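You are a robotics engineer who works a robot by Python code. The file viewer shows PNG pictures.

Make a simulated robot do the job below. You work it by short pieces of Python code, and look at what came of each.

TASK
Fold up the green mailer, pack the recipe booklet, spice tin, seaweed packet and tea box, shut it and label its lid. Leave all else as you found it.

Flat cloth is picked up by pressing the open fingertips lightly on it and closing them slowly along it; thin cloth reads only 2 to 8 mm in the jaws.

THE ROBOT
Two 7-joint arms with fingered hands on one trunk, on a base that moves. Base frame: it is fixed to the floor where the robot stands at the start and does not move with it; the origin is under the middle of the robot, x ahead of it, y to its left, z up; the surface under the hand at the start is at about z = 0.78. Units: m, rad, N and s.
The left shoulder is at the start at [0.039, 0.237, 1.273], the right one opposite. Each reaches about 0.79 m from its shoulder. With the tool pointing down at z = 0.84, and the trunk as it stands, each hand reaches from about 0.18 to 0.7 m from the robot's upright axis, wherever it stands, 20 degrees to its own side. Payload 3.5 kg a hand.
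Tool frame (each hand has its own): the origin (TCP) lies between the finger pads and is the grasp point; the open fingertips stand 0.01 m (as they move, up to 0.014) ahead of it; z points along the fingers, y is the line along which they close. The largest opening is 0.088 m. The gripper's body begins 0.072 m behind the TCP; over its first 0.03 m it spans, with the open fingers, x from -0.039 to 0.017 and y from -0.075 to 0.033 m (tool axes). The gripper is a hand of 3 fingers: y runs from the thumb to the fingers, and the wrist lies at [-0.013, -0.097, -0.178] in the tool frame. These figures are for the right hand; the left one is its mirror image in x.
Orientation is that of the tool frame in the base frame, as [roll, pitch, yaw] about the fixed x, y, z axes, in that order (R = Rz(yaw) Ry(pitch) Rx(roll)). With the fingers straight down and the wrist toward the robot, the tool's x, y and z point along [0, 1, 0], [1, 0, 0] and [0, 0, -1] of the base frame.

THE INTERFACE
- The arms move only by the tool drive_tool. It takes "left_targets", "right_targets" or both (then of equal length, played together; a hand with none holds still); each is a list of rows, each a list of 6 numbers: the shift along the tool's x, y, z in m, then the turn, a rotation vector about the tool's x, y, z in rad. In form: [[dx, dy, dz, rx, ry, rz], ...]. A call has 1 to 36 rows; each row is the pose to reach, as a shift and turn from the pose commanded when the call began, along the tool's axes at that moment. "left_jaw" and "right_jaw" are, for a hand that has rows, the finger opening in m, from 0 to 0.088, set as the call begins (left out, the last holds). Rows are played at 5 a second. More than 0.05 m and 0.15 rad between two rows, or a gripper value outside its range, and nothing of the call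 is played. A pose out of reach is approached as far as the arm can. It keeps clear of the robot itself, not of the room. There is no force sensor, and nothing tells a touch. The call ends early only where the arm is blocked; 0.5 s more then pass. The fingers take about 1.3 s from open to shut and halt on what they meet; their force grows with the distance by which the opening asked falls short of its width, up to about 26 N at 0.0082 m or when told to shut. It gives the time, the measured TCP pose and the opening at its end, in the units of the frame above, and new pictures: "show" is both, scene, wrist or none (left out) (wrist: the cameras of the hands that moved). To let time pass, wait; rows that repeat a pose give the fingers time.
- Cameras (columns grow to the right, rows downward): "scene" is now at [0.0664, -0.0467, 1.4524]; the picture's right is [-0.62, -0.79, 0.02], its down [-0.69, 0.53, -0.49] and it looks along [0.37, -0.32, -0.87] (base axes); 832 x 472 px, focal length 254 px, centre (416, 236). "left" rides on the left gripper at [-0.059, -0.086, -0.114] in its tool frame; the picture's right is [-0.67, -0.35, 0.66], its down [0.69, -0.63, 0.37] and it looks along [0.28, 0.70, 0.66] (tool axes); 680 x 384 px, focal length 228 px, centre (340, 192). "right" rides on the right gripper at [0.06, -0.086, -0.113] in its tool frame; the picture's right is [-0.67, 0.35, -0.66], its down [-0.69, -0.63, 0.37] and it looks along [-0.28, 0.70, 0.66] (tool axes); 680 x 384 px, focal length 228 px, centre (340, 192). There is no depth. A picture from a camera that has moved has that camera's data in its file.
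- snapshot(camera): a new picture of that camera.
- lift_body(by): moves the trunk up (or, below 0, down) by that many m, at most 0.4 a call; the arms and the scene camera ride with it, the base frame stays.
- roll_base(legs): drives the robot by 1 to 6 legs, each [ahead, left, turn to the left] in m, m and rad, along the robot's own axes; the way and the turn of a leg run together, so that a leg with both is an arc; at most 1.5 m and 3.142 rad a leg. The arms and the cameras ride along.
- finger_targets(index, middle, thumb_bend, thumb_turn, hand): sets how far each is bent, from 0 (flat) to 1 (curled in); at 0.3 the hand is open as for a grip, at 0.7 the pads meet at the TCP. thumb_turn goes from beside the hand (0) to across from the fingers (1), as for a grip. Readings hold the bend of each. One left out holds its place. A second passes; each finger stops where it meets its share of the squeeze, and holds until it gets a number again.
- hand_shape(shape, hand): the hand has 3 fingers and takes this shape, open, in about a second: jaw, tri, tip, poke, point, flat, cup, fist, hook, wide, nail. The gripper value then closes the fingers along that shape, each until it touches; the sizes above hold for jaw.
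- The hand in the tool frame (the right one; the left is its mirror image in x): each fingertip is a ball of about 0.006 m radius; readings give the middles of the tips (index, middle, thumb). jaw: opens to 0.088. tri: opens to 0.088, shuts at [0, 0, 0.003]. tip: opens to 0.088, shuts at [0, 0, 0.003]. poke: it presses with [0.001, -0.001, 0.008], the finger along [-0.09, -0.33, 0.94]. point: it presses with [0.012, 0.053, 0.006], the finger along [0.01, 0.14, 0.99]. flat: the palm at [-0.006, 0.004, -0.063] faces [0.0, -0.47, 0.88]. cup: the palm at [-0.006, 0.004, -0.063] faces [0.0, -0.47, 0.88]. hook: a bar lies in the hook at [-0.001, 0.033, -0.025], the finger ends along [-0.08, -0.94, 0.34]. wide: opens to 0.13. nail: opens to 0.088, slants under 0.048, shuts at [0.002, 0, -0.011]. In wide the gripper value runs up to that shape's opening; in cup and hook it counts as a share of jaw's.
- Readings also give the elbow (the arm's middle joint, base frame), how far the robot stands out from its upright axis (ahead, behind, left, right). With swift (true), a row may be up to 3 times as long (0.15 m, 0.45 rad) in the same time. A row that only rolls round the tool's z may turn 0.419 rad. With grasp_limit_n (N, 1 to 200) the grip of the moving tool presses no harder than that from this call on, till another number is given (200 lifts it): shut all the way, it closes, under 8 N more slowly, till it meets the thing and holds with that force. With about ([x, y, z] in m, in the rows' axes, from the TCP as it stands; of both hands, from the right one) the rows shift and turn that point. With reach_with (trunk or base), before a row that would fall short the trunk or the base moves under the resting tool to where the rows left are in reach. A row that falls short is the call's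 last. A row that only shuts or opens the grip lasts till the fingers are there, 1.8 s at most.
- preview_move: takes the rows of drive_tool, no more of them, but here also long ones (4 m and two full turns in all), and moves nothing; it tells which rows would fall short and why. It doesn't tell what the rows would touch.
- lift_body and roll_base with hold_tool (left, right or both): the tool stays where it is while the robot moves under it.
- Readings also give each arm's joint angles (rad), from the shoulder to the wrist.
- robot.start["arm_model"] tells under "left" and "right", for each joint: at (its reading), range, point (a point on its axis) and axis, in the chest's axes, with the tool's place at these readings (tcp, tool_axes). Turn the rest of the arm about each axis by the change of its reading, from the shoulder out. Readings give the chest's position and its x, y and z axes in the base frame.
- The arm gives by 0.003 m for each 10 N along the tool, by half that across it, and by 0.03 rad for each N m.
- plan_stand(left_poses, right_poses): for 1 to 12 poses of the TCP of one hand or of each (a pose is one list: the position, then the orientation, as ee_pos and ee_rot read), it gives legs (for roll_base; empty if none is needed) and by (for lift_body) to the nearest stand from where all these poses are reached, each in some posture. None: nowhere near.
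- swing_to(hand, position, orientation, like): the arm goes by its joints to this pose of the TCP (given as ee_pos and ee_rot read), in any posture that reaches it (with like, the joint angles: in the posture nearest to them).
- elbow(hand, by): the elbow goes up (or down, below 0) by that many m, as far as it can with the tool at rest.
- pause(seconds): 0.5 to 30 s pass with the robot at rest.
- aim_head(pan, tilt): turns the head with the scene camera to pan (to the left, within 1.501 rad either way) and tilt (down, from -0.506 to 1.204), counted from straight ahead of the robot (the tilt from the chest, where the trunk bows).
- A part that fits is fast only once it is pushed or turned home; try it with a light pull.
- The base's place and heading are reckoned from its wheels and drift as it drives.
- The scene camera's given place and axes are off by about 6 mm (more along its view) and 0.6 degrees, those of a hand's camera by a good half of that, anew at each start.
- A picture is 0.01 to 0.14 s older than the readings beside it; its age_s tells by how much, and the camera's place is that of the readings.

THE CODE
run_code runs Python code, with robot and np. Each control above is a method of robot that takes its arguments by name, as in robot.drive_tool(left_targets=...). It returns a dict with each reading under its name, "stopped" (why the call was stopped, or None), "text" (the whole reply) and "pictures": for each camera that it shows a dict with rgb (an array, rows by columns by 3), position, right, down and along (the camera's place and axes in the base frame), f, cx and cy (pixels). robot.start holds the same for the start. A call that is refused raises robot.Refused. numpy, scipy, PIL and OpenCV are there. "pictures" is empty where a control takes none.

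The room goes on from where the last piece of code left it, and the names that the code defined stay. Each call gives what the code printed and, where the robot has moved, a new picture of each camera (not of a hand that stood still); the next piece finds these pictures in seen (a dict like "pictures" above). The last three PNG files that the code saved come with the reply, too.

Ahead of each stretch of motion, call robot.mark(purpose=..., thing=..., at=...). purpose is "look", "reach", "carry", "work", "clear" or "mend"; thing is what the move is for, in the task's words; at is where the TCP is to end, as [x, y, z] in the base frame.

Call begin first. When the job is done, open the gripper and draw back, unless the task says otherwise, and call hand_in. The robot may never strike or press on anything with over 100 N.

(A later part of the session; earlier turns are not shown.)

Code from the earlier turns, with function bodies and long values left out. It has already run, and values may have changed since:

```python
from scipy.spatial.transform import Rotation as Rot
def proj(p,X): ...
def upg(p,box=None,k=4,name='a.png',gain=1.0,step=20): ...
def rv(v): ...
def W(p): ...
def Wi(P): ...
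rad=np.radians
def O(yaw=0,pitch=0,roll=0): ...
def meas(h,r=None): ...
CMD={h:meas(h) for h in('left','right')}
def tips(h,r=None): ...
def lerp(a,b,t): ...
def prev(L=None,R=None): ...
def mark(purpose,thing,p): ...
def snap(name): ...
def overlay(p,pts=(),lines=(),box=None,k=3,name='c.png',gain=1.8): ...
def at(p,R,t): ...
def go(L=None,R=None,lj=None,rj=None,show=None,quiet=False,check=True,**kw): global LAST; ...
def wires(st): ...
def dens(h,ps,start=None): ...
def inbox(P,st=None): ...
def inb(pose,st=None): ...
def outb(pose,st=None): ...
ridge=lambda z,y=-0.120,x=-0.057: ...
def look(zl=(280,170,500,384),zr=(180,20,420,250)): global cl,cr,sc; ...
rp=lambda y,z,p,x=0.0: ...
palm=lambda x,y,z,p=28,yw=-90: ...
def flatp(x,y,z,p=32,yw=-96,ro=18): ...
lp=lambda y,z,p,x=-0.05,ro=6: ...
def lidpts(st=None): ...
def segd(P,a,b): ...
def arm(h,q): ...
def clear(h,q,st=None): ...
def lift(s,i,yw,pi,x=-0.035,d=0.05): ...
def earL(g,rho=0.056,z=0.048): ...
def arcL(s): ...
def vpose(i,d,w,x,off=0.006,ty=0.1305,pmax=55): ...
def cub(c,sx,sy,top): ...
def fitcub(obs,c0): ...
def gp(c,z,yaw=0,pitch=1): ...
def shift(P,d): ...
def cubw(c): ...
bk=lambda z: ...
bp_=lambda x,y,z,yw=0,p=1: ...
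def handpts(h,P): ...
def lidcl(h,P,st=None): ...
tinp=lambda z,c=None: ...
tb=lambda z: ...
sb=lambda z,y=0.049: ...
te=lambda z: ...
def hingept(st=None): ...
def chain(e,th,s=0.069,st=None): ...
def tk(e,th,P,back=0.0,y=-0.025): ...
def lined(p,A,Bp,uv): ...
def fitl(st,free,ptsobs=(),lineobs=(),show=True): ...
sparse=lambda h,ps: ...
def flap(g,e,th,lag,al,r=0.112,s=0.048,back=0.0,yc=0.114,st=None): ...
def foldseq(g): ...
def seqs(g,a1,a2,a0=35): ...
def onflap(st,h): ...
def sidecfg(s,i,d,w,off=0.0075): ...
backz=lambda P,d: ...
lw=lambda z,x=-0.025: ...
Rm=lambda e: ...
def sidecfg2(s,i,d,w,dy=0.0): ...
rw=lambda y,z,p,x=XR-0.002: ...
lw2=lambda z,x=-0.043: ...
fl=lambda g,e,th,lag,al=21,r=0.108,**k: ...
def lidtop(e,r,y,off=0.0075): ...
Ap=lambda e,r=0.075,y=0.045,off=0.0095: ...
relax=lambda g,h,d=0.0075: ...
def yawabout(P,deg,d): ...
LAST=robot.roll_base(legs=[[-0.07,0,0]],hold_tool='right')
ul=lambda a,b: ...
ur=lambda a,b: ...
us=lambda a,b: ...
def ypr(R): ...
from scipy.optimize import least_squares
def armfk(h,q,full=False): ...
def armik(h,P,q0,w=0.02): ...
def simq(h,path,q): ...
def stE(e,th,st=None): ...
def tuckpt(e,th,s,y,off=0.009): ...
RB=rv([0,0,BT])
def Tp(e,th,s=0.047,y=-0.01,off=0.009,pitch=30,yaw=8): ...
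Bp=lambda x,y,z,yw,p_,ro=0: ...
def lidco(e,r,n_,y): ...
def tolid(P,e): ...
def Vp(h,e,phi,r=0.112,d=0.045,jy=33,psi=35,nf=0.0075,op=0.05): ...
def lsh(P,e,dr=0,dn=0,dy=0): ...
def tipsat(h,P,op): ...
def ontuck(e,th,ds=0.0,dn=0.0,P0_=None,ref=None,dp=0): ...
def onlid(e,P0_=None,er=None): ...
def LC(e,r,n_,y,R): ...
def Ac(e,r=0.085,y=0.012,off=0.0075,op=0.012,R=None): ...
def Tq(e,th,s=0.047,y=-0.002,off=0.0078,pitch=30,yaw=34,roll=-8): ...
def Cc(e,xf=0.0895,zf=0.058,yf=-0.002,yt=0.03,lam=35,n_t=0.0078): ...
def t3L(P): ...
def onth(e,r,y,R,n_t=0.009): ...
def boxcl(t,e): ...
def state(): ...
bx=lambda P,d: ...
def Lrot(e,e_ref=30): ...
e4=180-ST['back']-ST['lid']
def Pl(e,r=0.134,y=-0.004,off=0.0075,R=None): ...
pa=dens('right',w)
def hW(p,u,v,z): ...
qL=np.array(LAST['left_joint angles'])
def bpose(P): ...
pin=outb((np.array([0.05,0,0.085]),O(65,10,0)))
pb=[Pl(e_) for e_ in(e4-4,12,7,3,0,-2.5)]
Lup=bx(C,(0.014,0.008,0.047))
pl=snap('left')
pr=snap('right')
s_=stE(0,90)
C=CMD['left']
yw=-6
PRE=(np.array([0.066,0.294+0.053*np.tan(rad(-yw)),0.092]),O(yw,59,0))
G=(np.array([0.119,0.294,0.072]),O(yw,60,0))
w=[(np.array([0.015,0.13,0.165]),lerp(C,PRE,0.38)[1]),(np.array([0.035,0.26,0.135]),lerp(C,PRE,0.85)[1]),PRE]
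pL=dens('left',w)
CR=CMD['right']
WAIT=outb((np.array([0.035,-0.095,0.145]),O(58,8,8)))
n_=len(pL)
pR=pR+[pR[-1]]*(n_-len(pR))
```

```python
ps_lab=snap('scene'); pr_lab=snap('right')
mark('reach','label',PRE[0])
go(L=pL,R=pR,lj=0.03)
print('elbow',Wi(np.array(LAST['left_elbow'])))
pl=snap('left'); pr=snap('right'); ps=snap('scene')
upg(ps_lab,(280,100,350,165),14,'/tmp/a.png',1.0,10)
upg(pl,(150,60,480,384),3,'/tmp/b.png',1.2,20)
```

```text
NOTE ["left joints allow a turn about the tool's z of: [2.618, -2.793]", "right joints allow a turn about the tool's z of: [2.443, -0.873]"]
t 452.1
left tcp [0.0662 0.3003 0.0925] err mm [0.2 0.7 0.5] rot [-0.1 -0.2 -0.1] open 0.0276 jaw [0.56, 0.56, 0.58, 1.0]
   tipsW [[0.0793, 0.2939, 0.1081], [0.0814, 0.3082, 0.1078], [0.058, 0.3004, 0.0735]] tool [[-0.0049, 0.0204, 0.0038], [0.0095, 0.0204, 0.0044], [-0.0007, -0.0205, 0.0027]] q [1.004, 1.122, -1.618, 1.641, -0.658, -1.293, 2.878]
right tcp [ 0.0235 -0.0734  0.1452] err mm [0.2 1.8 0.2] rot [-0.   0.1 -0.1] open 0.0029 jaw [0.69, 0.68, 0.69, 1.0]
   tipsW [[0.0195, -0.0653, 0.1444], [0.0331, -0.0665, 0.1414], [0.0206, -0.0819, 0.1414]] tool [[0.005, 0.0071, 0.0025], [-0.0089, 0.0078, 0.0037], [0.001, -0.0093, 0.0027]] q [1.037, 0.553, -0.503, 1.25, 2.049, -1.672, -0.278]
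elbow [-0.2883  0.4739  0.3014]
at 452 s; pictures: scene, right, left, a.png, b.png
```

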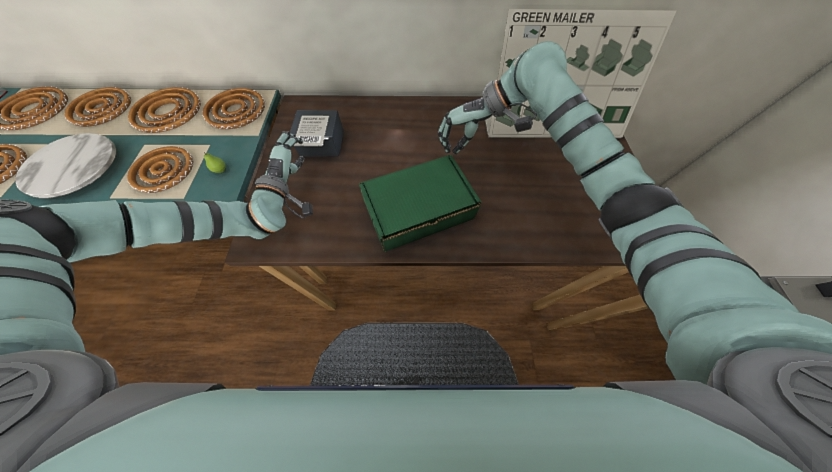

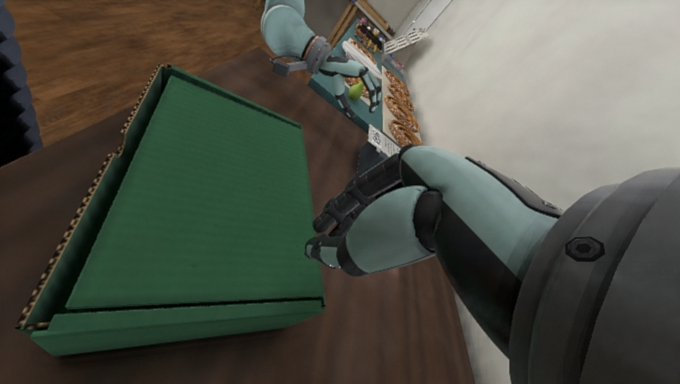

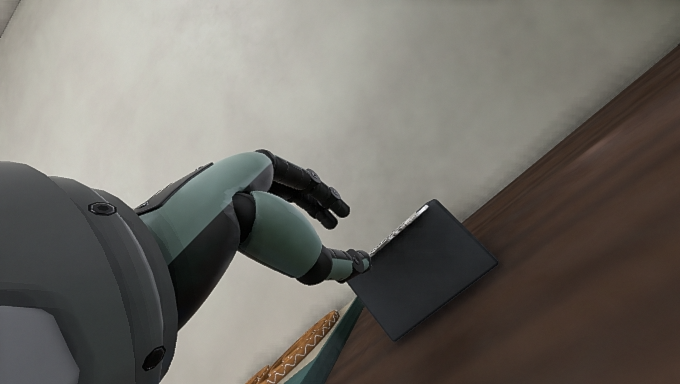

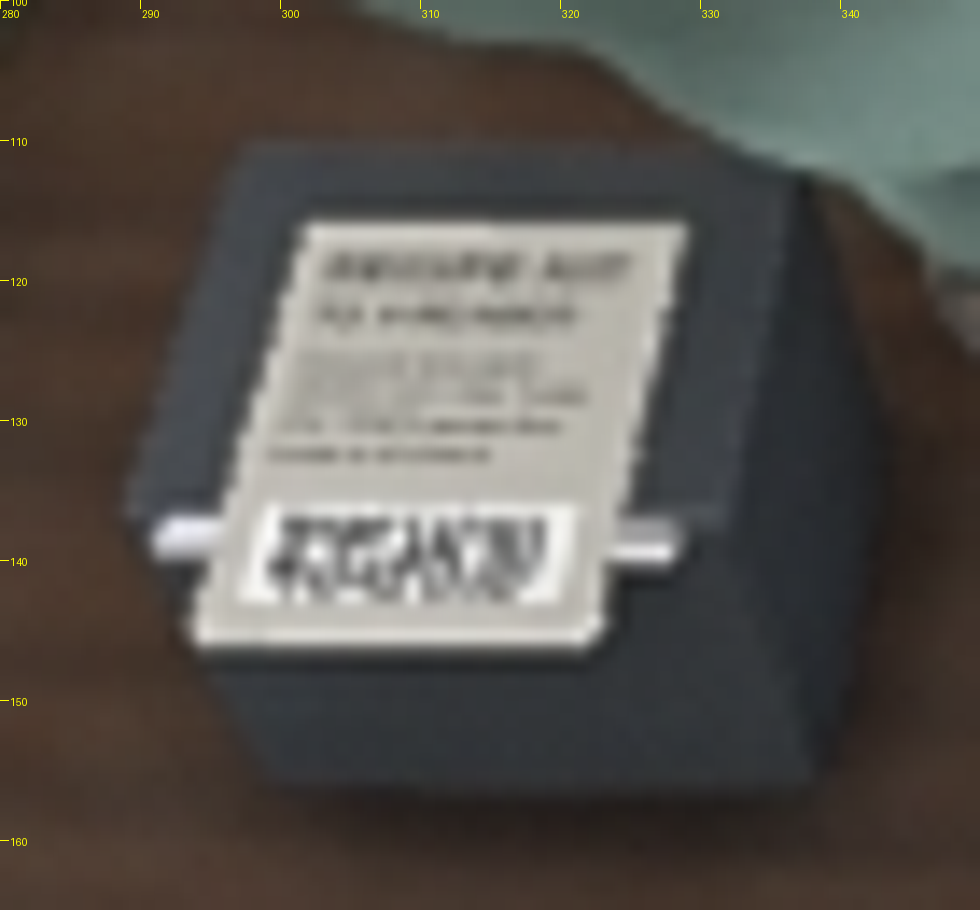

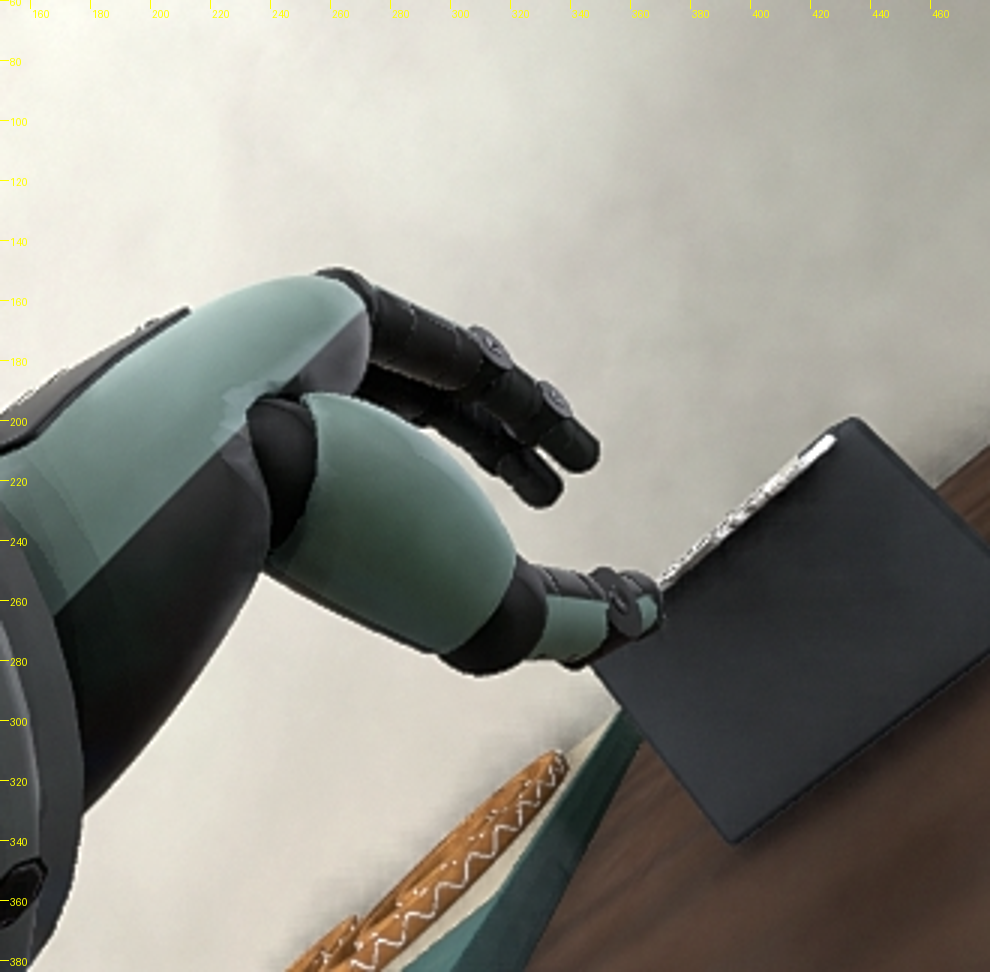

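```python
def labc(L):
    "L=(x near edge mid,y,z,yaw) -> corners nearL,nearR,farR,farL"
    R=rv([0,0,rad(L[3])]); return np.array([L[:3]+R@np.array(v) for v in[(0,0.038,0),(0,-0.038,0),(0.114,-0.038,0),(0.114,0.038,0)]])
obs=[(293.2,146.3),(322.7,146.3),(329.2,115.9),(301.7,115.7)]
for z_ in(0.068,0.072,0.076):
    c4=np.array([hW(ps_lab,*uv,z_) for uv in obs]); print(z_,np.round(c4[:,:2],4).tolist())
L0=np.array([0.1063,0.294,0.072,0.5]); c4=labc(L0)
print(pl['position'])
ln=lambda c:[np.r_[c,c[:1]]]
upg(pl,(355,190,445,270),11,'/tmp/a.png',1.3,10)
upg(pr,(350,110,420,180),14,'/tmp/b.png',1.3,10)
print(np.round(proj(pl,c4),1).tolist(),np.round(proj(pr,c4),1).tolist())
```

```text
0.068 [[0.1096, 0.3362], [0.1104, 0.2572], [0.2307, 0.2585], [0.2306, 0.3381]]
0.072 [[0.1055, 0.3336], [0.1063, 0.2553], [0.2256, 0.2566], [0.2254, 0.3355]]
0.076 [[0.1013, 0.331], [0.1021, 0.2533], [0.2204, 0.2546], [0.2203, 0.3329]]
[-0.0846  0.2538  0.0767]
[[349.3, 274.1], [418.0, 214.4], [416.6, 212.6], [372.6, 251.0]] [[368.4, 123.5], [367.0, 140.1], [406.3, 171.1], [403.6, 152.6]]
at 452 s; pictures: a.png, b.png
```

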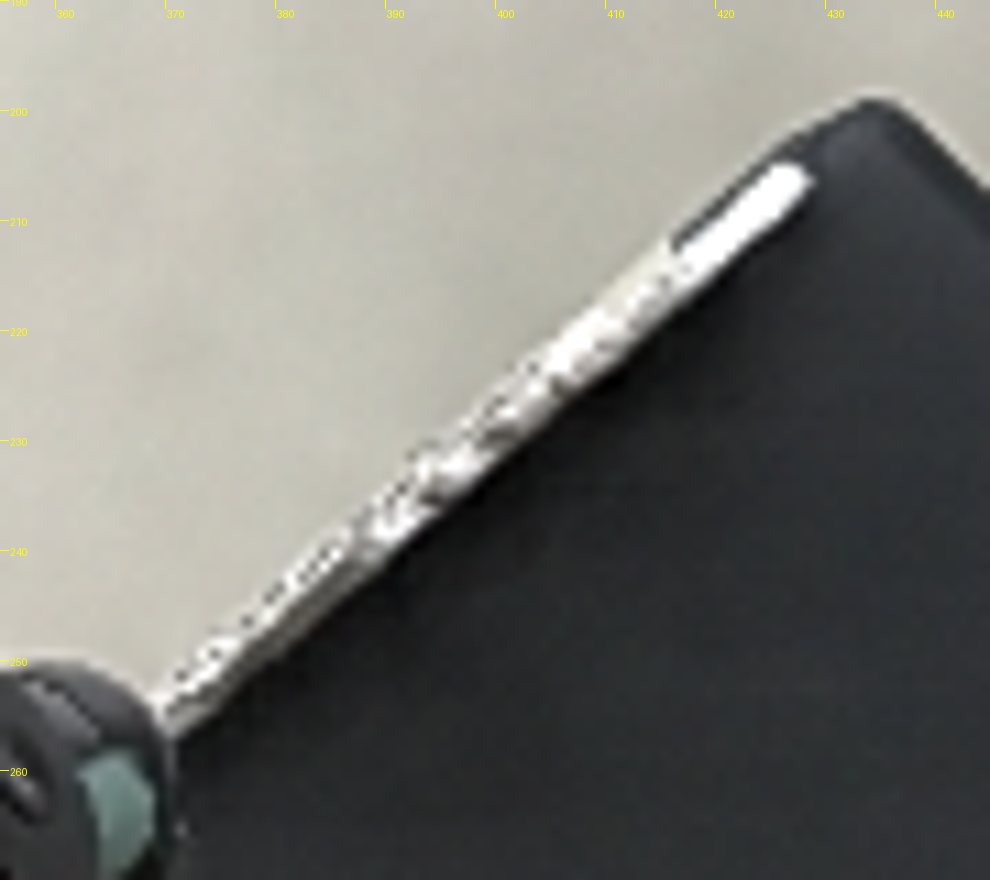

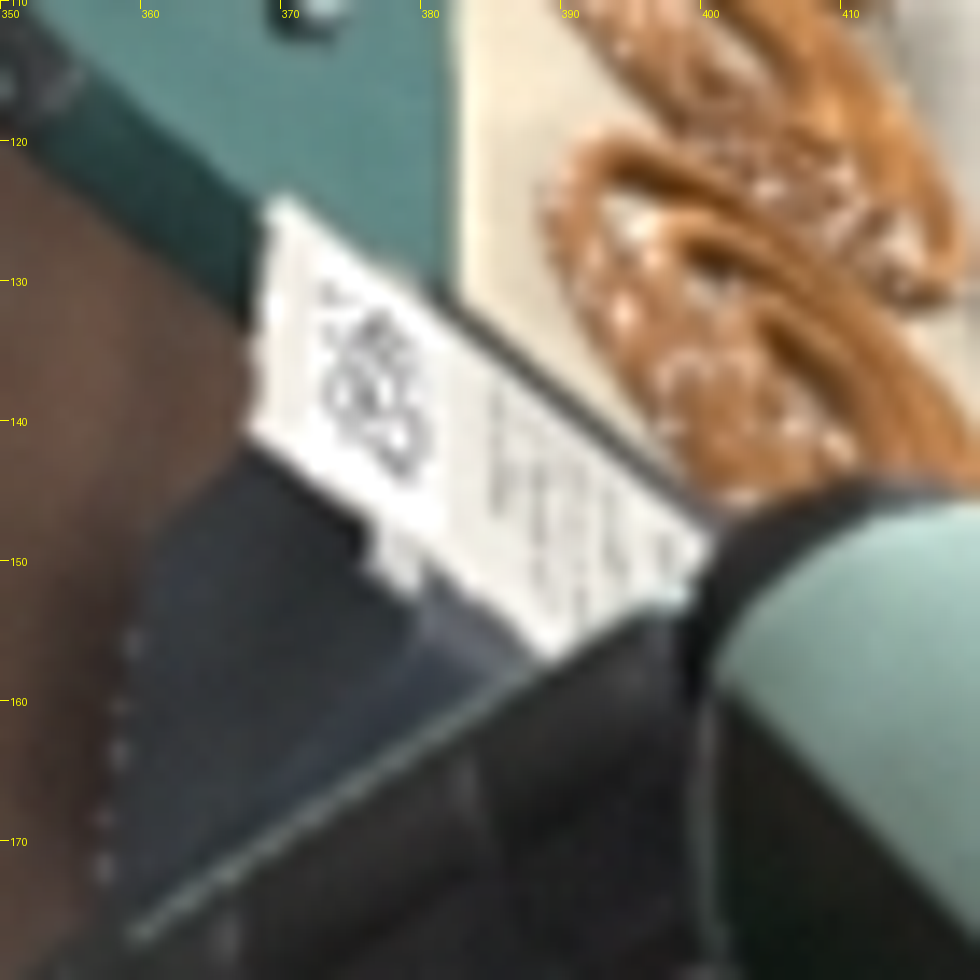

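```python
RG=O(-4,62,0)
G=at((0.1215,0.2935,0.0715),RG,np.array([0,0,0.003]))
w=[(np.array([0.082,0.2965,0.0765]),O(-5,61,0)),shift(G,(-0.014,0.001,0.0005)),G]
pL=dens('left',w)
for P in pL: print(np.round(tipsat('left',P,0.028),4).tolist(),round(min(p_[2]-r_ for p_,r_ in handpts('left',P)),3))
mark('reach','label',G[0])
go(L=pL,quiet=True)
go(L=[G],lj=0.0,grasp_limit_n=10)
pl=snap('left'); pr=snap('right'); ps=snap('scene')
upg(pl,(250,130,470,340),4.5,'/tmp/a.png',1.3,20)
upg(pr,(320,80,420,180),10,'/tmp/b.png',1.2,10)
```

```text
[[0.0945, 0.2904, 0.0927], [0.0957, 0.3043, 0.0927], [0.0751, 0.2971, 0.0569]] 0.028
[[0.1172, 0.2888, 0.0899], [0.1182, 0.3028, 0.0899], [0.0983, 0.2951, 0.0537]] 0.021
[[0.1312, 0.2878, 0.0894], [0.1322, 0.3018, 0.0894], [0.1123, 0.2941, 0.0532]] 0.021
NOTE ["left joints allow a turn about the tool's z of: [2.618, -4.363]"]
NOTE ["left joints allow a turn about the tool's z of: [2.618, -4.363]"]
t 455.1
left tcp [0.1199 0.2923 0.076 ] err mm [ 1.  -1.4  3.1] rot [-0.  -0.4 -0.3] open 0.0001 jaw [0.7, 0.7, 0.69, 1.0]
   tipsW [[0.1248, 0.2872, 0.0779], [0.1251, 0.3013, 0.0794], [0.1189, 0.2924, 0.0701]] tool [[-0.0047, 0.0041, 0.0038], [0.0093, 0.0051, 0.0024], [0.0, -0.0057, 0.0019]] q [0.906, 0.92, -1.403, 1.319, -0.833, -1.147, 2.875]
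at 455 s; pictures: scene, left, a.png, b.png
```

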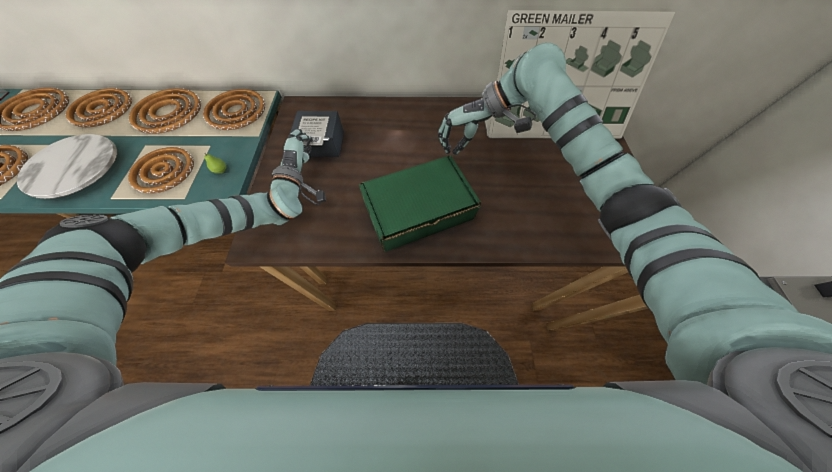

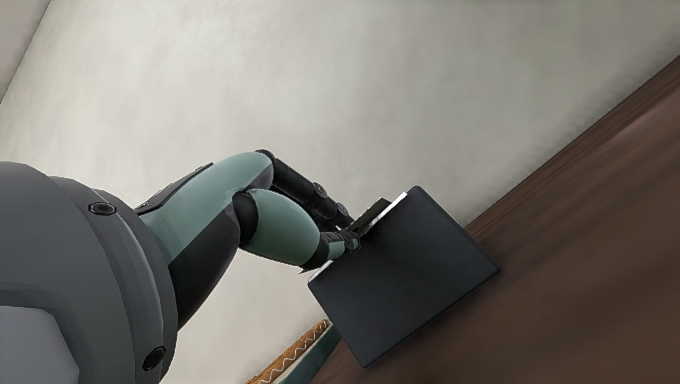

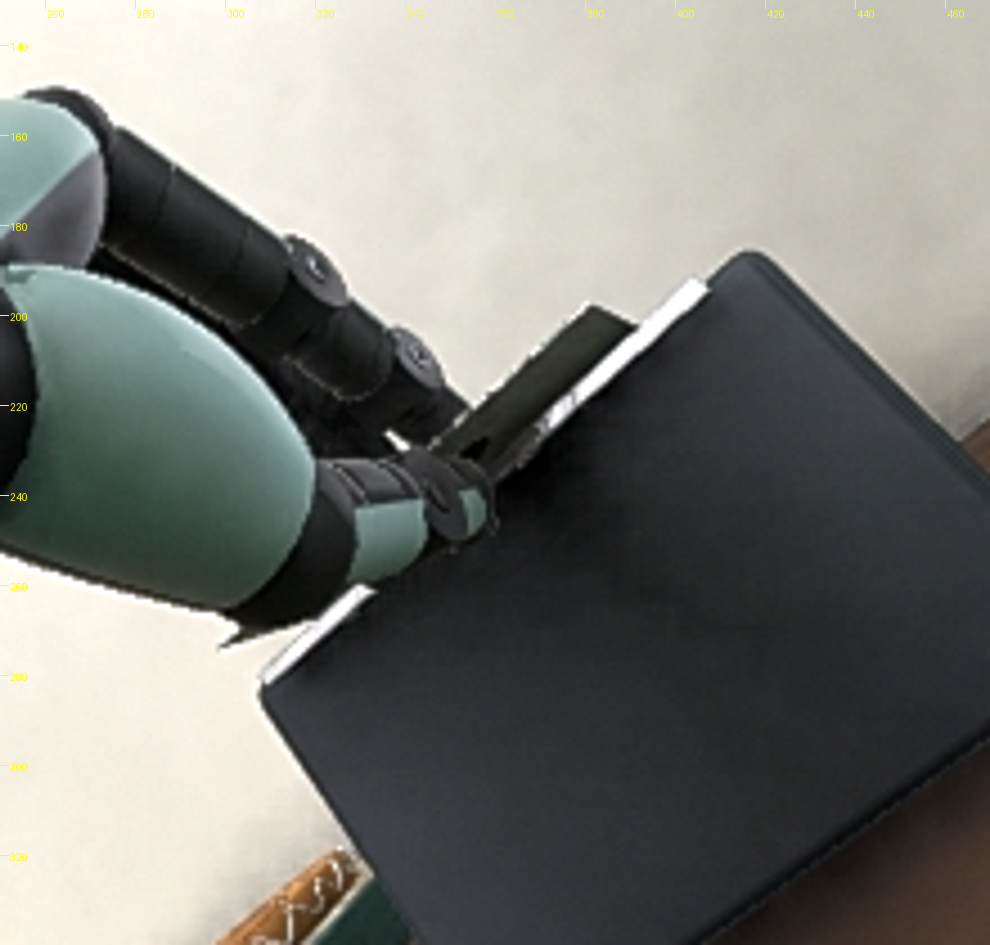

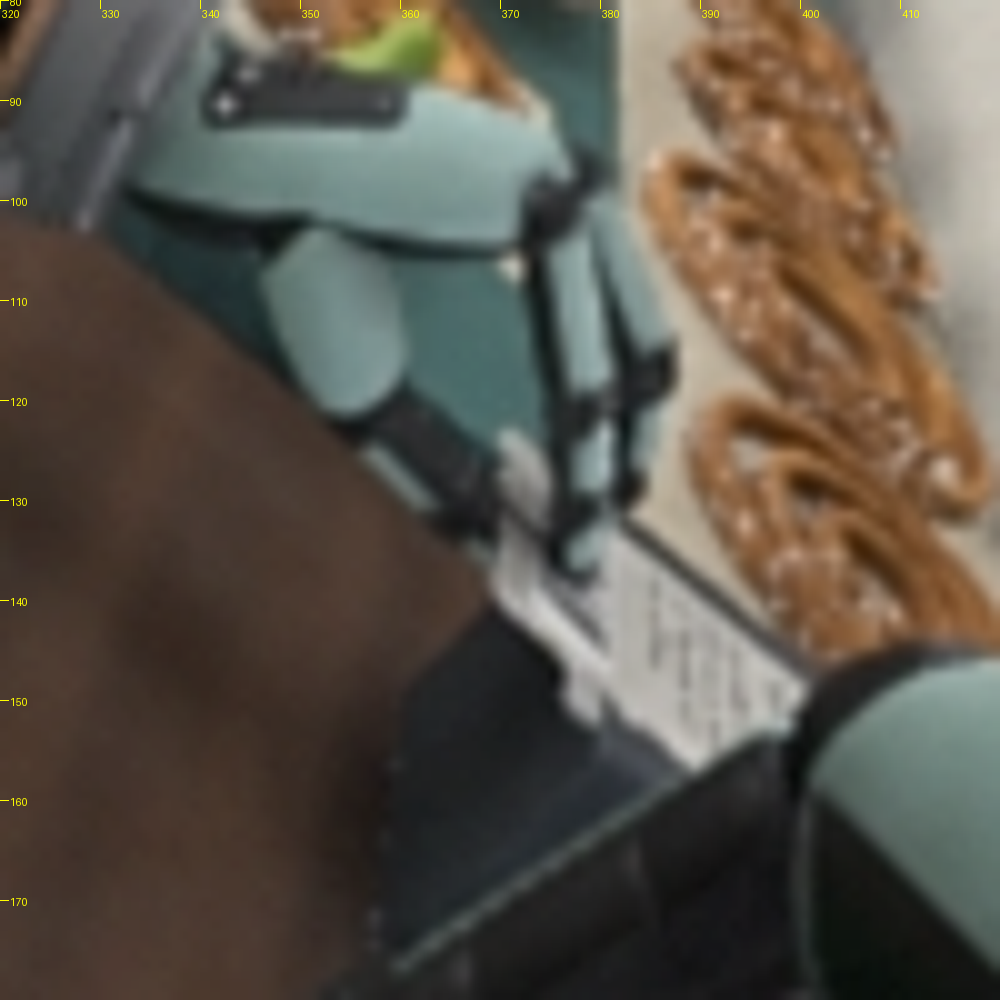

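```python
w=[(G[0]+np.array([-0.006,0,0.005]),RG),(G[0]+np.array([-0.016,0,0.014]),O(-4,64,0)),(G[0]+np.array([-0.032,0,0.028]),O(-4,67,0)),(G[0]+np.array([-0.055,-0.004,0.046]),O(-4,70,0)),(G[0]+np.array([-0.08,-0.012,0.066]),O(-3,72,0))]
mark('carry','label',w[-1][0])
go(L=w)
pl=snap('left'); pr=snap('right'); ps=snap('scene')
upg(pl,(230,110,500,340),3.6,'/tmp/a.png',1.3,20)
upg(pr,(280,30,430,180),6.5,'/tmp/b.png',1.2,10)
upg(ps,(250,100,350,200),10,'/tmp/c.png',1.2,10)
```

```text
NOTE ["left joints allow a turn about the tool's z of: [2.443, -2.443]"]
t 456.7
left tcp [0.0395 0.2822 0.1401] err mm [0.7 0.5 1.2] rot [0.  0.1 0.2] open 0.0001 jaw [0.7, 0.71, 0.71, 1.0]
   tipsW [[0.0425, 0.2778, 0.1411], [0.0445, 0.2906, 0.1429], [0.0398, 0.283, 0.1343]] tool [[-0.0042, 0.0019, 0.0027], [0.0086, 0.0041, 0.0035], [0.0008, -0.0054, 0.002]] q [0.761, 1.091, -1.306, 1.756, -0.787, -1.445, 2.763]
at 457 s; pictures: scene, left, a.png, b.png, c.png
```

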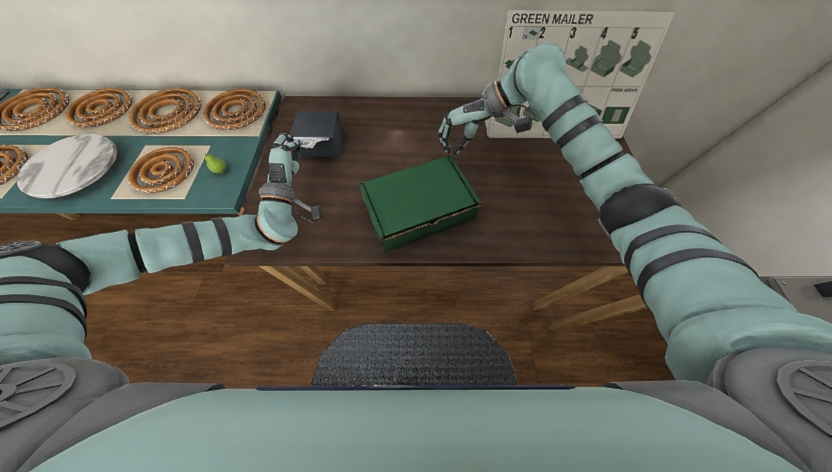

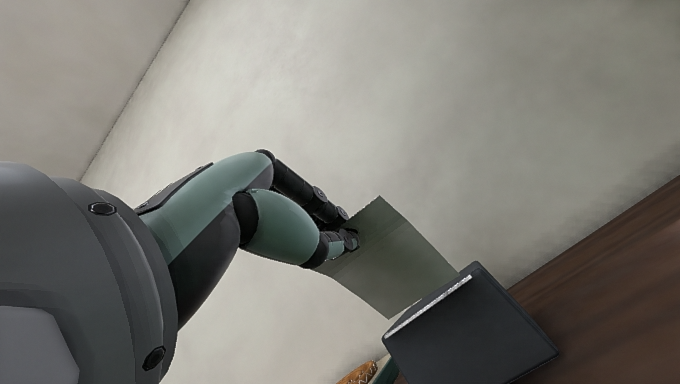

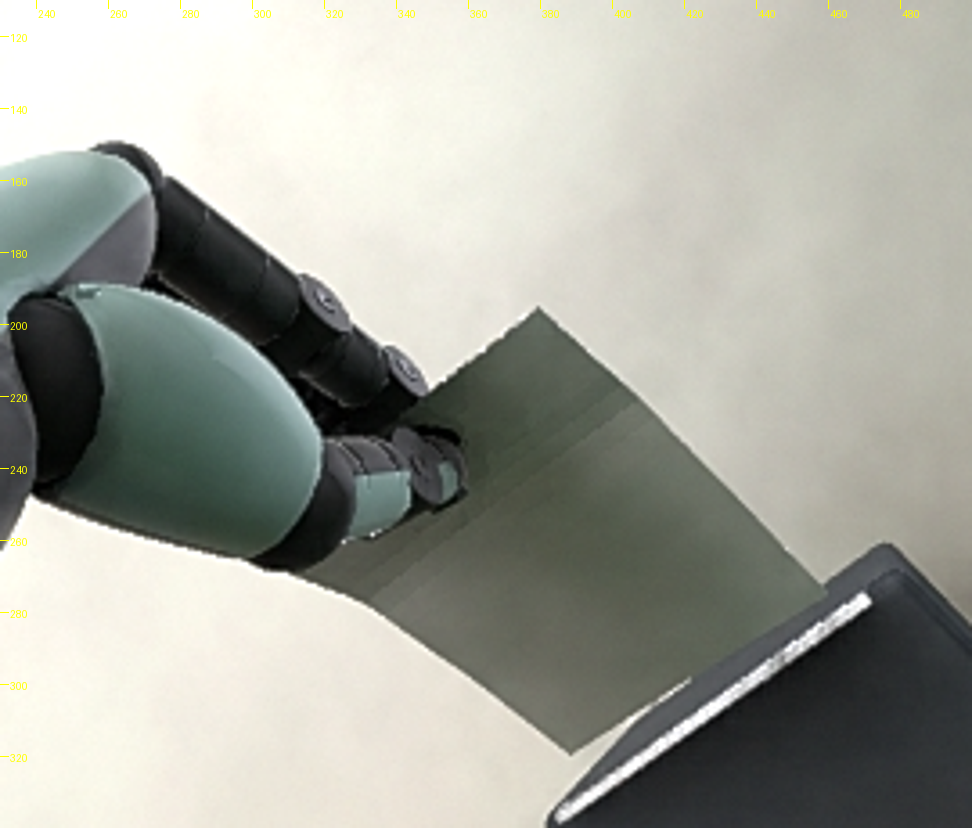

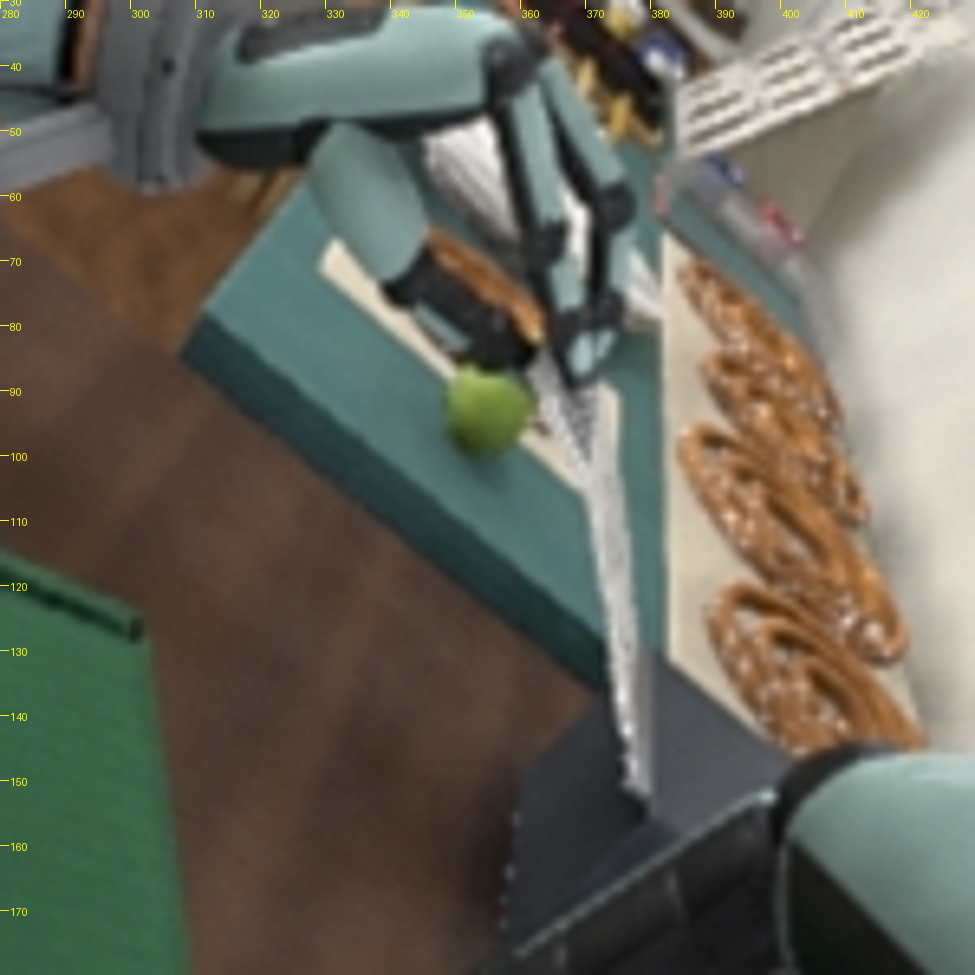

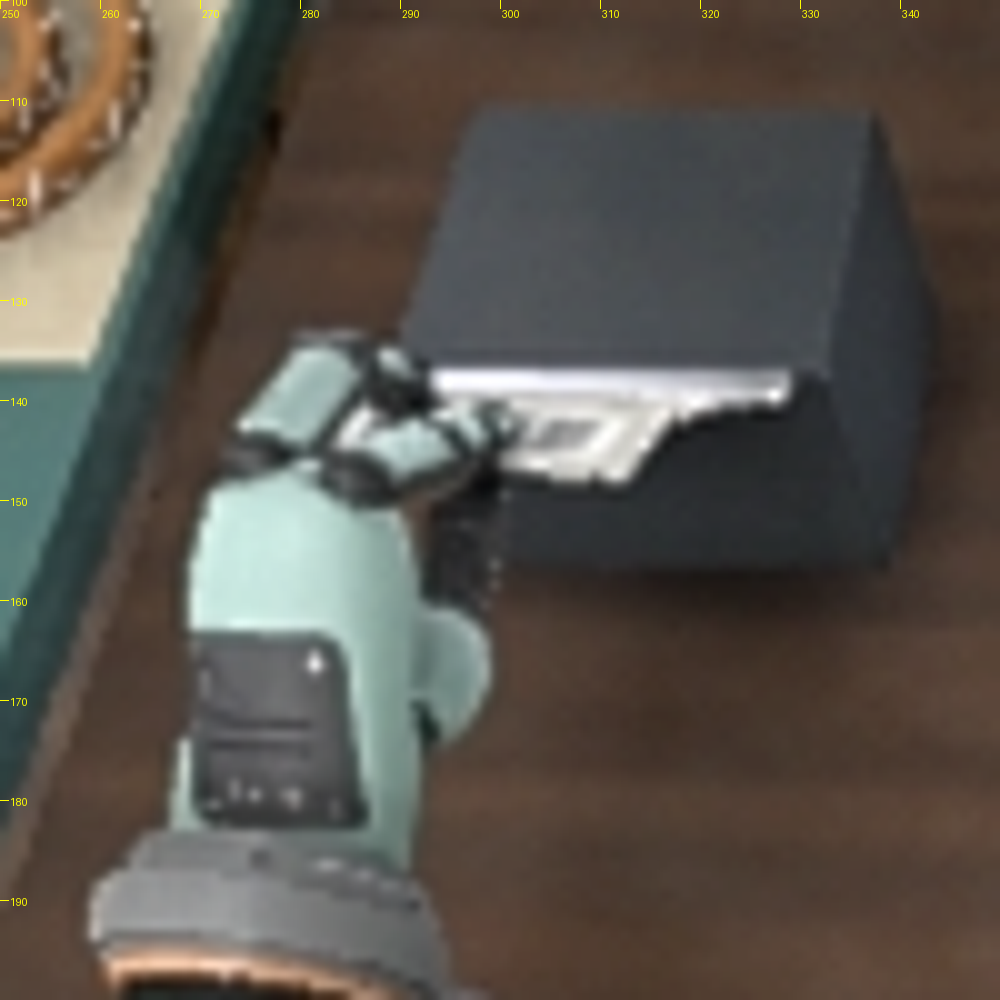

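```python
def labm(x,Lt=0.114):
    "x: near-edge mid (3), yaw, tab droop, roll, bend, tab length -> nearL,nearR,hingeR,farR,farL,hingeL"
    R=rv([0,0,rad(x[3])])@rv([0,rad(x[4]),0])@rv([rad(x[5]),0,0]); R2=R@rv([0,rad(x[6]),0]); p=np.array(x[:3]); hm=p+R[:,0]*x[7]; fm=hm+R2[:,0]*(Lt-x[7]); y=R[:,1]*0.038
    return np.array([p+y,p-y,hm-y,fm-y,fm+y,hm+y])
def fitlab(x0,obs,pri=()):
    def f(x):
        c=labm(x); r=[]
        for p,i,uv,wt in obs: r+=list((proj(p,c[i])-uv)*wt)
        r.append((x[7]-0.03)*300)
        for g in pri: r.append(g(x,c))
        return np.array(r)
    so=least_squares(f,x0,x_scale=[.001,.001,.001,1,1,1,1,.001]); print(np.round(so.x,4),so.fun.round(1)); return so.x
obs=[(pl,1,(379.4,195.3),1),(pl,2,(407.8,219.7),.7),(pl,3,(459.4,273.9),1),(pl,4,(388.3,319.7),1),(pl,5,(331.4,277.8),.7),(pr,1,(362,90.8),.7),(pr,2,(370.3,105.4),.5),(pr,3,(376.9,151.5),.4),(ps,1,(312.5,148),.7)]
xl=fitlab([0.03,0.283,0.145,0,25,0,15,0.03],obs)
c6=labm(xl); print(np.round(c6,4))
Pm=meas('left'); LT=(c6-Pm[0])@Pm[1]; print('in tool',np.round(LT,4))
overlay(pl,[],[np.r_[c6,c6[:1]],c6[[2,5]]],(230,110,500,340),3.6,'/tmp/a.png',1.3)
```

```text
[ 0.0318  0.2822  0.1462  2.9572 25.748   3.3733 13.3279  0.0352] [ 1.1  0.2 -0.7  0.3  0.   0.3  0.8 -0.5 -0.9  0.3  0.2 -1.9 -0.   0.6 -0.2 -2.8 -0.1 -1.3  1.5]
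[[0.0308 0.3202 0.1482]
 [0.0328 0.2443 0.1441]
 [0.0644 0.2459 0.1289]
 [0.1255 0.2501 0.0792]
 [0.1235 0.326  0.0832]
 [0.0625 0.3218 0.1329]]
in tool [[ 0.0375  0.0044 -0.0125]
 [-0.0382  0.0023 -0.0059]
 [-0.035  -0.0024  0.0288]
 [-0.0278 -0.0308  0.102 ]
 [ 0.0479 -0.0287  0.0954]
 [ 0.0407 -0.0004  0.0222]]
at 457 s; pictures: a.png
```

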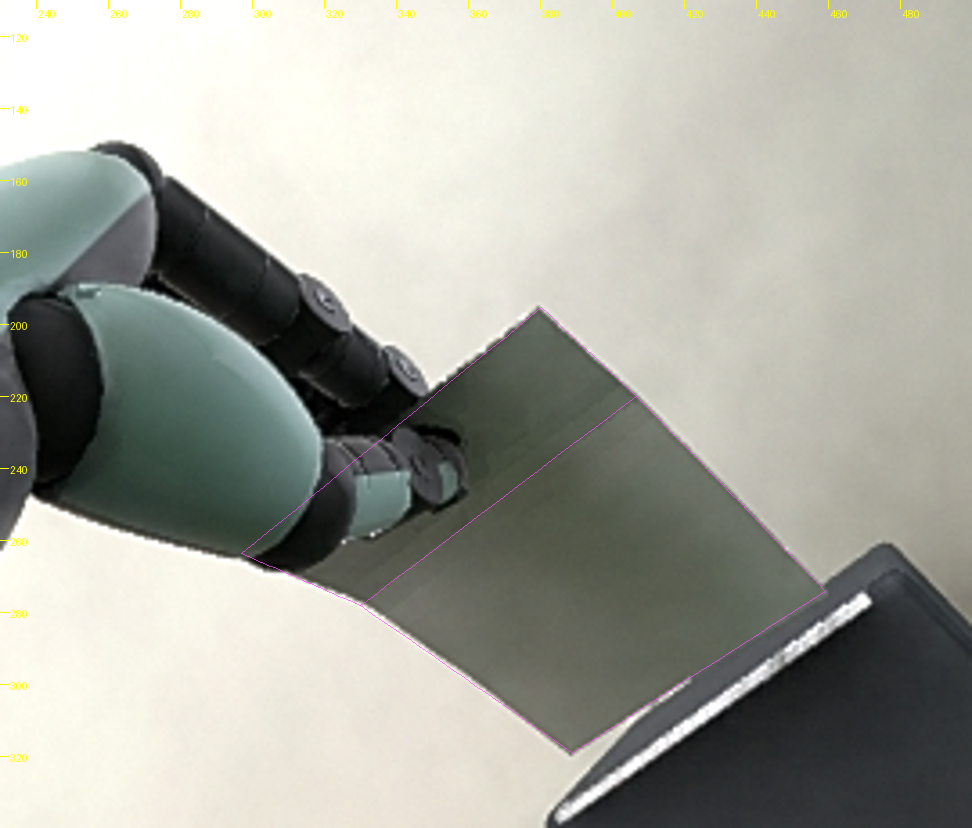

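```python
s_=stE(-1,84)
overlay(pr,[],wires(s_),(0,50,350,370),3,'/tmp/a.png',1.8)
overlay(ps,[],wires(s_),(350,145,490,260),7,'/tmp/b.png',1.8)
```

```text
at 457 s; pictures: a.png, b.png
```

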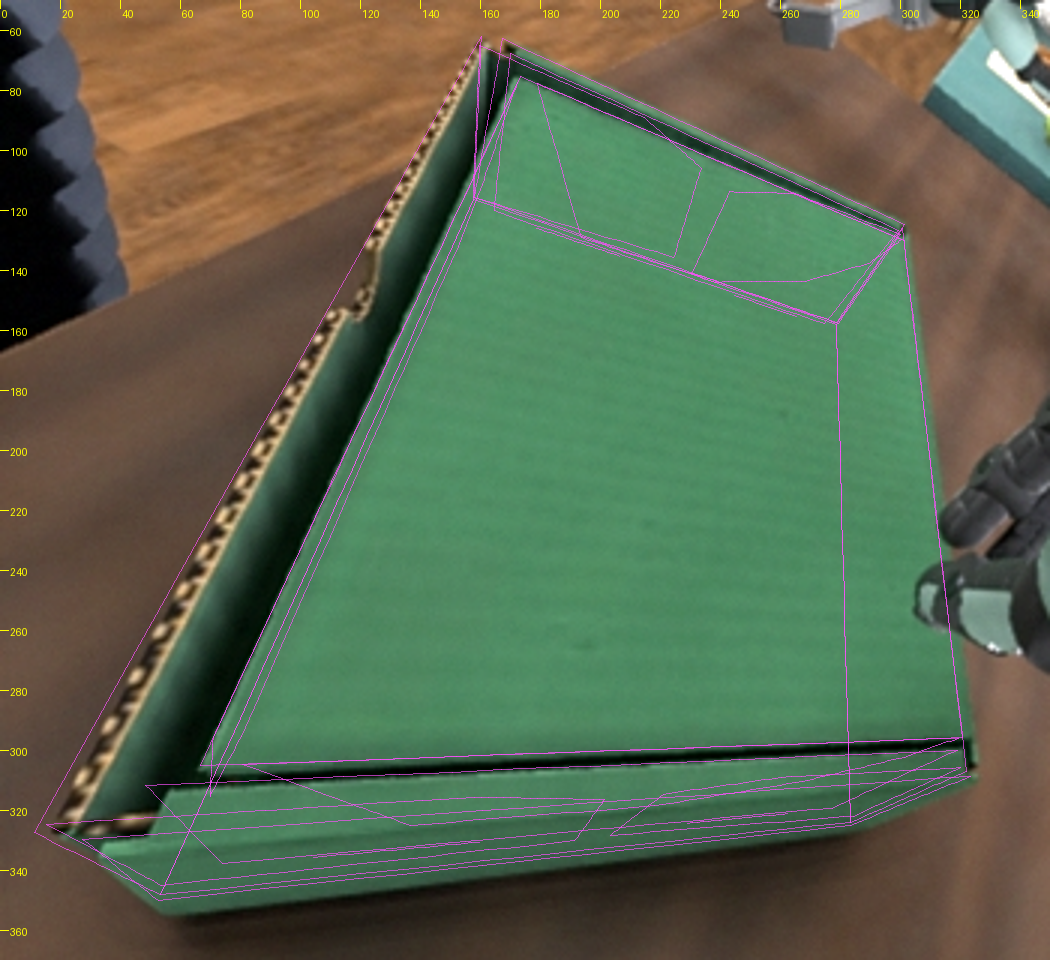

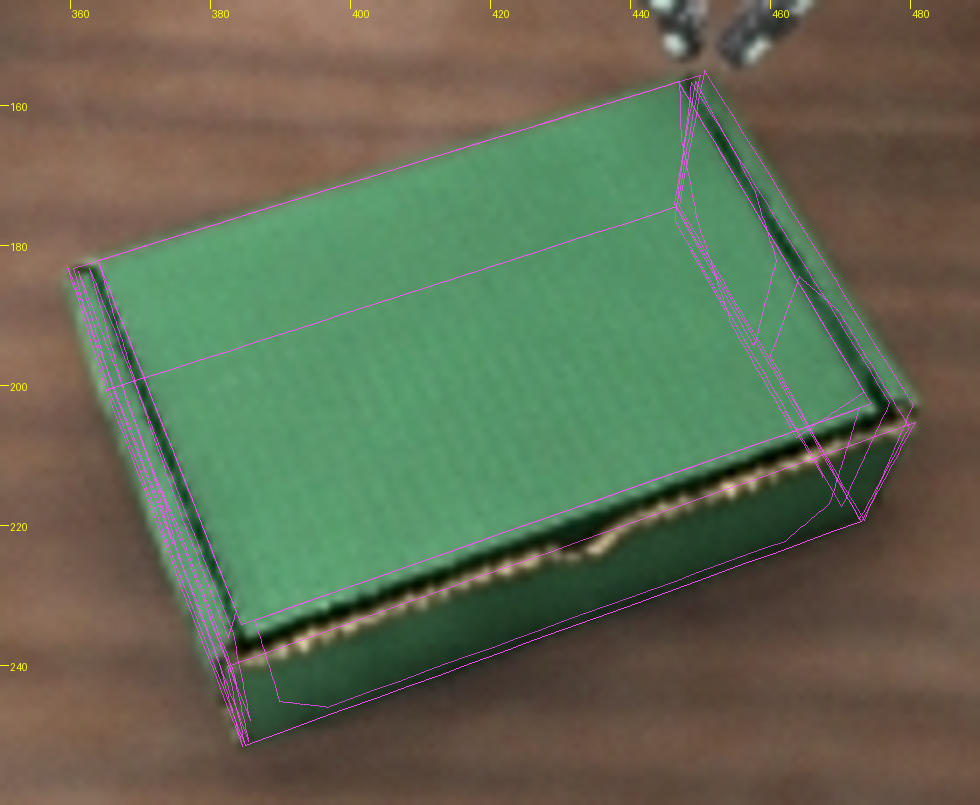

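```python
ST=stE(-1,84)
def tabframe(x,Pm):
    R=rv([0,0,rad(x[3])])@rv([0,rad(x[4]),0])@rv([rad(x[5]),0,0]); hm=np.array(x[:3])+R[:,0]*x[7]
    return Pm[1].T@(hm-Pm[0]),Pm[1].T@R
HT,RT=tabframe(xl,Pm); LB=0.114-xl[7]; XF=0.0038+0.057
zl=lambda X:0.0755-(0.0805-X)*np.tan(rad(1.0))
def Lab(beta,alpha,dz=0.0,dx=0.0,dy=0.0,yaw=0.0):
    "far edge at XF, dz over the lid; body slope beta, tab slope alpha"
    hm=np.array([XF+dx-LB*np.cos(rad(beta)),dy,zl(XF)+dz+LB*np.sin(rad(beta))]); Rt=rv([0,0,rad(yaw)])@rv([0,rad(alpha),0]); R=Rt@RT.T
    return outb((hm-R@HT,R))
C=CMD['left']; HOV=Lab(42,30,dz=0.012)
w=[(np.array([-0.005,0.22,0.185]),lerp(C,HOV,0.25)[1]),(np.array([-0.05,0.10,0.185]),lerp(C,HOV,0.7)[1]),bx(HOV,(0,0.015,0.012)),HOV]
pL=dens('left',w); lay=[Lab(42,30,0.001),Lab(32,33),Lab(22,36),Lab(12,40),Lab(5,42),Lab(0.5,43)]
PIN=lambda X,dz=0,y=0:outb(at((X,y,zl(X)+0.006+dz),O(72,6,6),np.array([-0.002,0.002,0.0035])))
print(len(pL),prev(L=pL+lay).split('\n')[0])
for P in pL+lay:
    c_=inbox(P[0]+LT@P[1].T)
    dl=min(np.linalg.norm(a_-b_)-ra-rb for a_,ra in handpts('left',P) for b_,rb in handpts('right',CMD['right']))
    print(np.round(inbox(P[0]),3),ypr(inb(P)[1]),'far',np.round(c_[3],3),np.round(c_[4],3),round(dl,3))
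P=lay[-1]; print([np.round(np.r_[inbox(p_),r_],3).tolist() for p_,r_ in handpts('left',P)],np.round(inbox(P[0]+P[1]@np.array([0,-0.0055,0.002])),4))
print(min(np.linalg.norm(a_-b_)-ra-rb for a_,ra in handpts('left',P) for b_,rb in handpts('right',PIN(0.028))))
print(np.round(simq('left',pL+lay,np.array(LAST['left_joint angles']))[[len(pL)-1,-1]],2))
```

```text
9 every row is in reach
[0.153 0.209 0.162] [-21.2  71.6  -1.6] far [0.222 0.149 0.101] [0.246 0.221 0.104] 0.244
[0.121 0.189 0.185] [-17.2  71.1  -3. ] far [0.192 0.132 0.123] [0.213 0.205 0.126] 0.222
[0.092 0.157 0.185] [-12.6  70.5  -4.5] far [0.166 0.104 0.123] [0.182 0.179 0.125] 0.197
[0.063 0.126 0.185] [-8.2 69.8 -5.9] far [0.138 0.077 0.122] [0.151 0.152 0.124] 0.176
[0.034 0.095 0.185] [-3.9 69.2 -7. ] far [0.111 0.049 0.121] [0.12  0.125 0.122] 0.149
[0.015 0.068 0.178] [-1.2 68.7 -7.7] far [0.094 0.025 0.114] [0.1   0.101 0.114] 0.127
[-0.003  0.041  0.17 ] [ 1.5 68.2 -8.3] far [0.077 0.001 0.106] [0.08  0.077 0.106] 0.109
[-0.021  0.014  0.163] [ 4.1 67.7 -8.8] far [ 0.06  -0.023  0.098] [0.06  0.053 0.098] 0.097
[-0.021 -0.001  0.151] [ 4.1 67.7 -8.8] far [ 0.06  -0.038  0.086] [0.06  0.038 0.086] 0.084
[-0.021 -0.001  0.14 ] [ 4.1 67.7 -8.8] far [ 0.06  -0.038  0.075] [0.06  0.038 0.075] 0.083
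[-0.029 -0.001  0.129] [ 3.6 64.7 -8.3] far [ 0.048 -0.038  0.06 ] [0.048 0.038 0.06 ] 0.086
[-0.034 -0.001  0.118] [ 3.3 61.7 -7.9] far [ 0.039 -0.038  0.045] [0.039 0.038 0.045] 0.089
[-0.037 -0.001  0.106] [ 2.9 57.7 -7.5] far [ 0.031 -0.038  0.028] [0.031 0.038 0.028] 0.091
[-0.038 -0.001  0.098] [ 2.8 55.7 -7.3] far [ 0.027 -0.038  0.017] [0.027 0.038 0.017] 0.092
[-0.038 -0.001  0.092] [ 2.7 54.7 -7.2] far [ 0.026 -0.038  0.01 ] [0.026 0.038 0.01 ] 0.093
[[-0.183, -0.053, 0.091, 0.024], [-0.206, -0.026, 0.101, 0.015], [-0.238, 0.025, 0.114, 0.05], [-0.174, 0.02, 0.114, 0.04], [-0.119, 0.012, 0.124, 0.028], [-0.076, 0.005, 0.142, 0.02], [-0.11, 0.004, 0.093, 0.018], [-0.035, 0.003, 0.139, 0.014]] [-0.0397 -0.0009  0.0861]
0.038013236564358274
[[ 0.69  0.06 -1.22  1.58 -0.56 -2.16  2.23  0.    0.  ]
 [ 0.59  0.01 -1.19  1.55 -0.47 -2.12  2.26  0.    0.  ]]
at 457 s; pictures: scene
```

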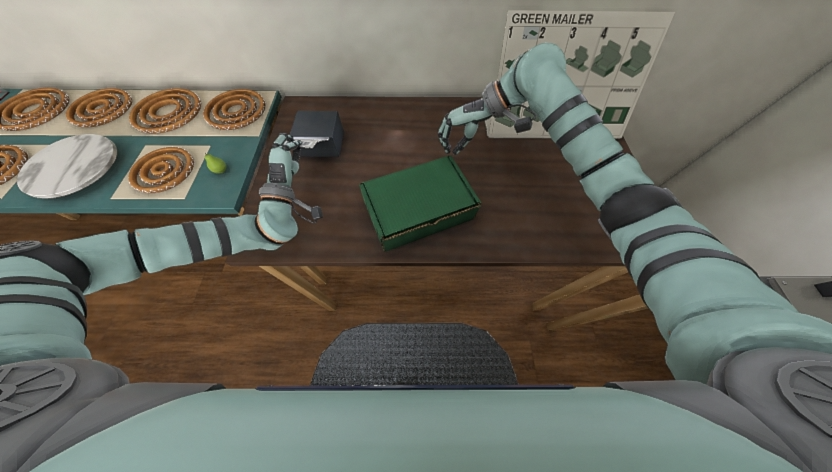

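```python
mark('carry','label',HOV[0])
go(L=pL)
pl=snap('left'); pr=snap('right'); ps=snap('scene')
Pm=meas('left'); c6=Pm[0]+LT@Pm[1].T
tgt=np.array([outb((np.array([X,y,zl(X)]),np.eye(3)))[0] for X,y in[(XF-0.114,0.038),(XF-0.114,-0.038),(XF,-0.038),(XF,0.038),(XF-0.114,0.038)]])
ls=[np.r_[c6,c6[:1]],c6[[2,5]],tgt]
overlay(pl,[],ls,(230,110,600,384),2.8,'/tmp/a.png',1.4)
overlay(pr,[],ls,(80,20,360,300),3.6,'/tmp/b.png',1.4)
overlay(ps,[],ls,(350,145,490,260),7,'/tmp/c.png',1.4)
```

```text
NOTE ["left joints allow a turn about the tool's z of: [4.189, -0.349]"]
t 459.1
left tcp [-0.063  -0.0113  0.1528] err mm [ 1.3 -2.3  1.9] rot [-0.1 -0.2  0.2] open 0.0001 jaw [0.7, 0.71, 0.71, 1.0]
   tipsW [[-0.0587, -0.0143, 0.1538], [-0.0613, -0.0015, 0.1548], [-0.0633, -0.011, 0.147]] tool [[-0.0042, 0.0019, 0.0027], [0.0086, 0.0041, 0.0035], [0.0008, -0.0054, 0.002]] q [0.693, 0.068, -1.22, 1.599, -0.56, -2.168, 2.234]
at 459 s; pictures: scene, left, a.png, b.png, c.png
```

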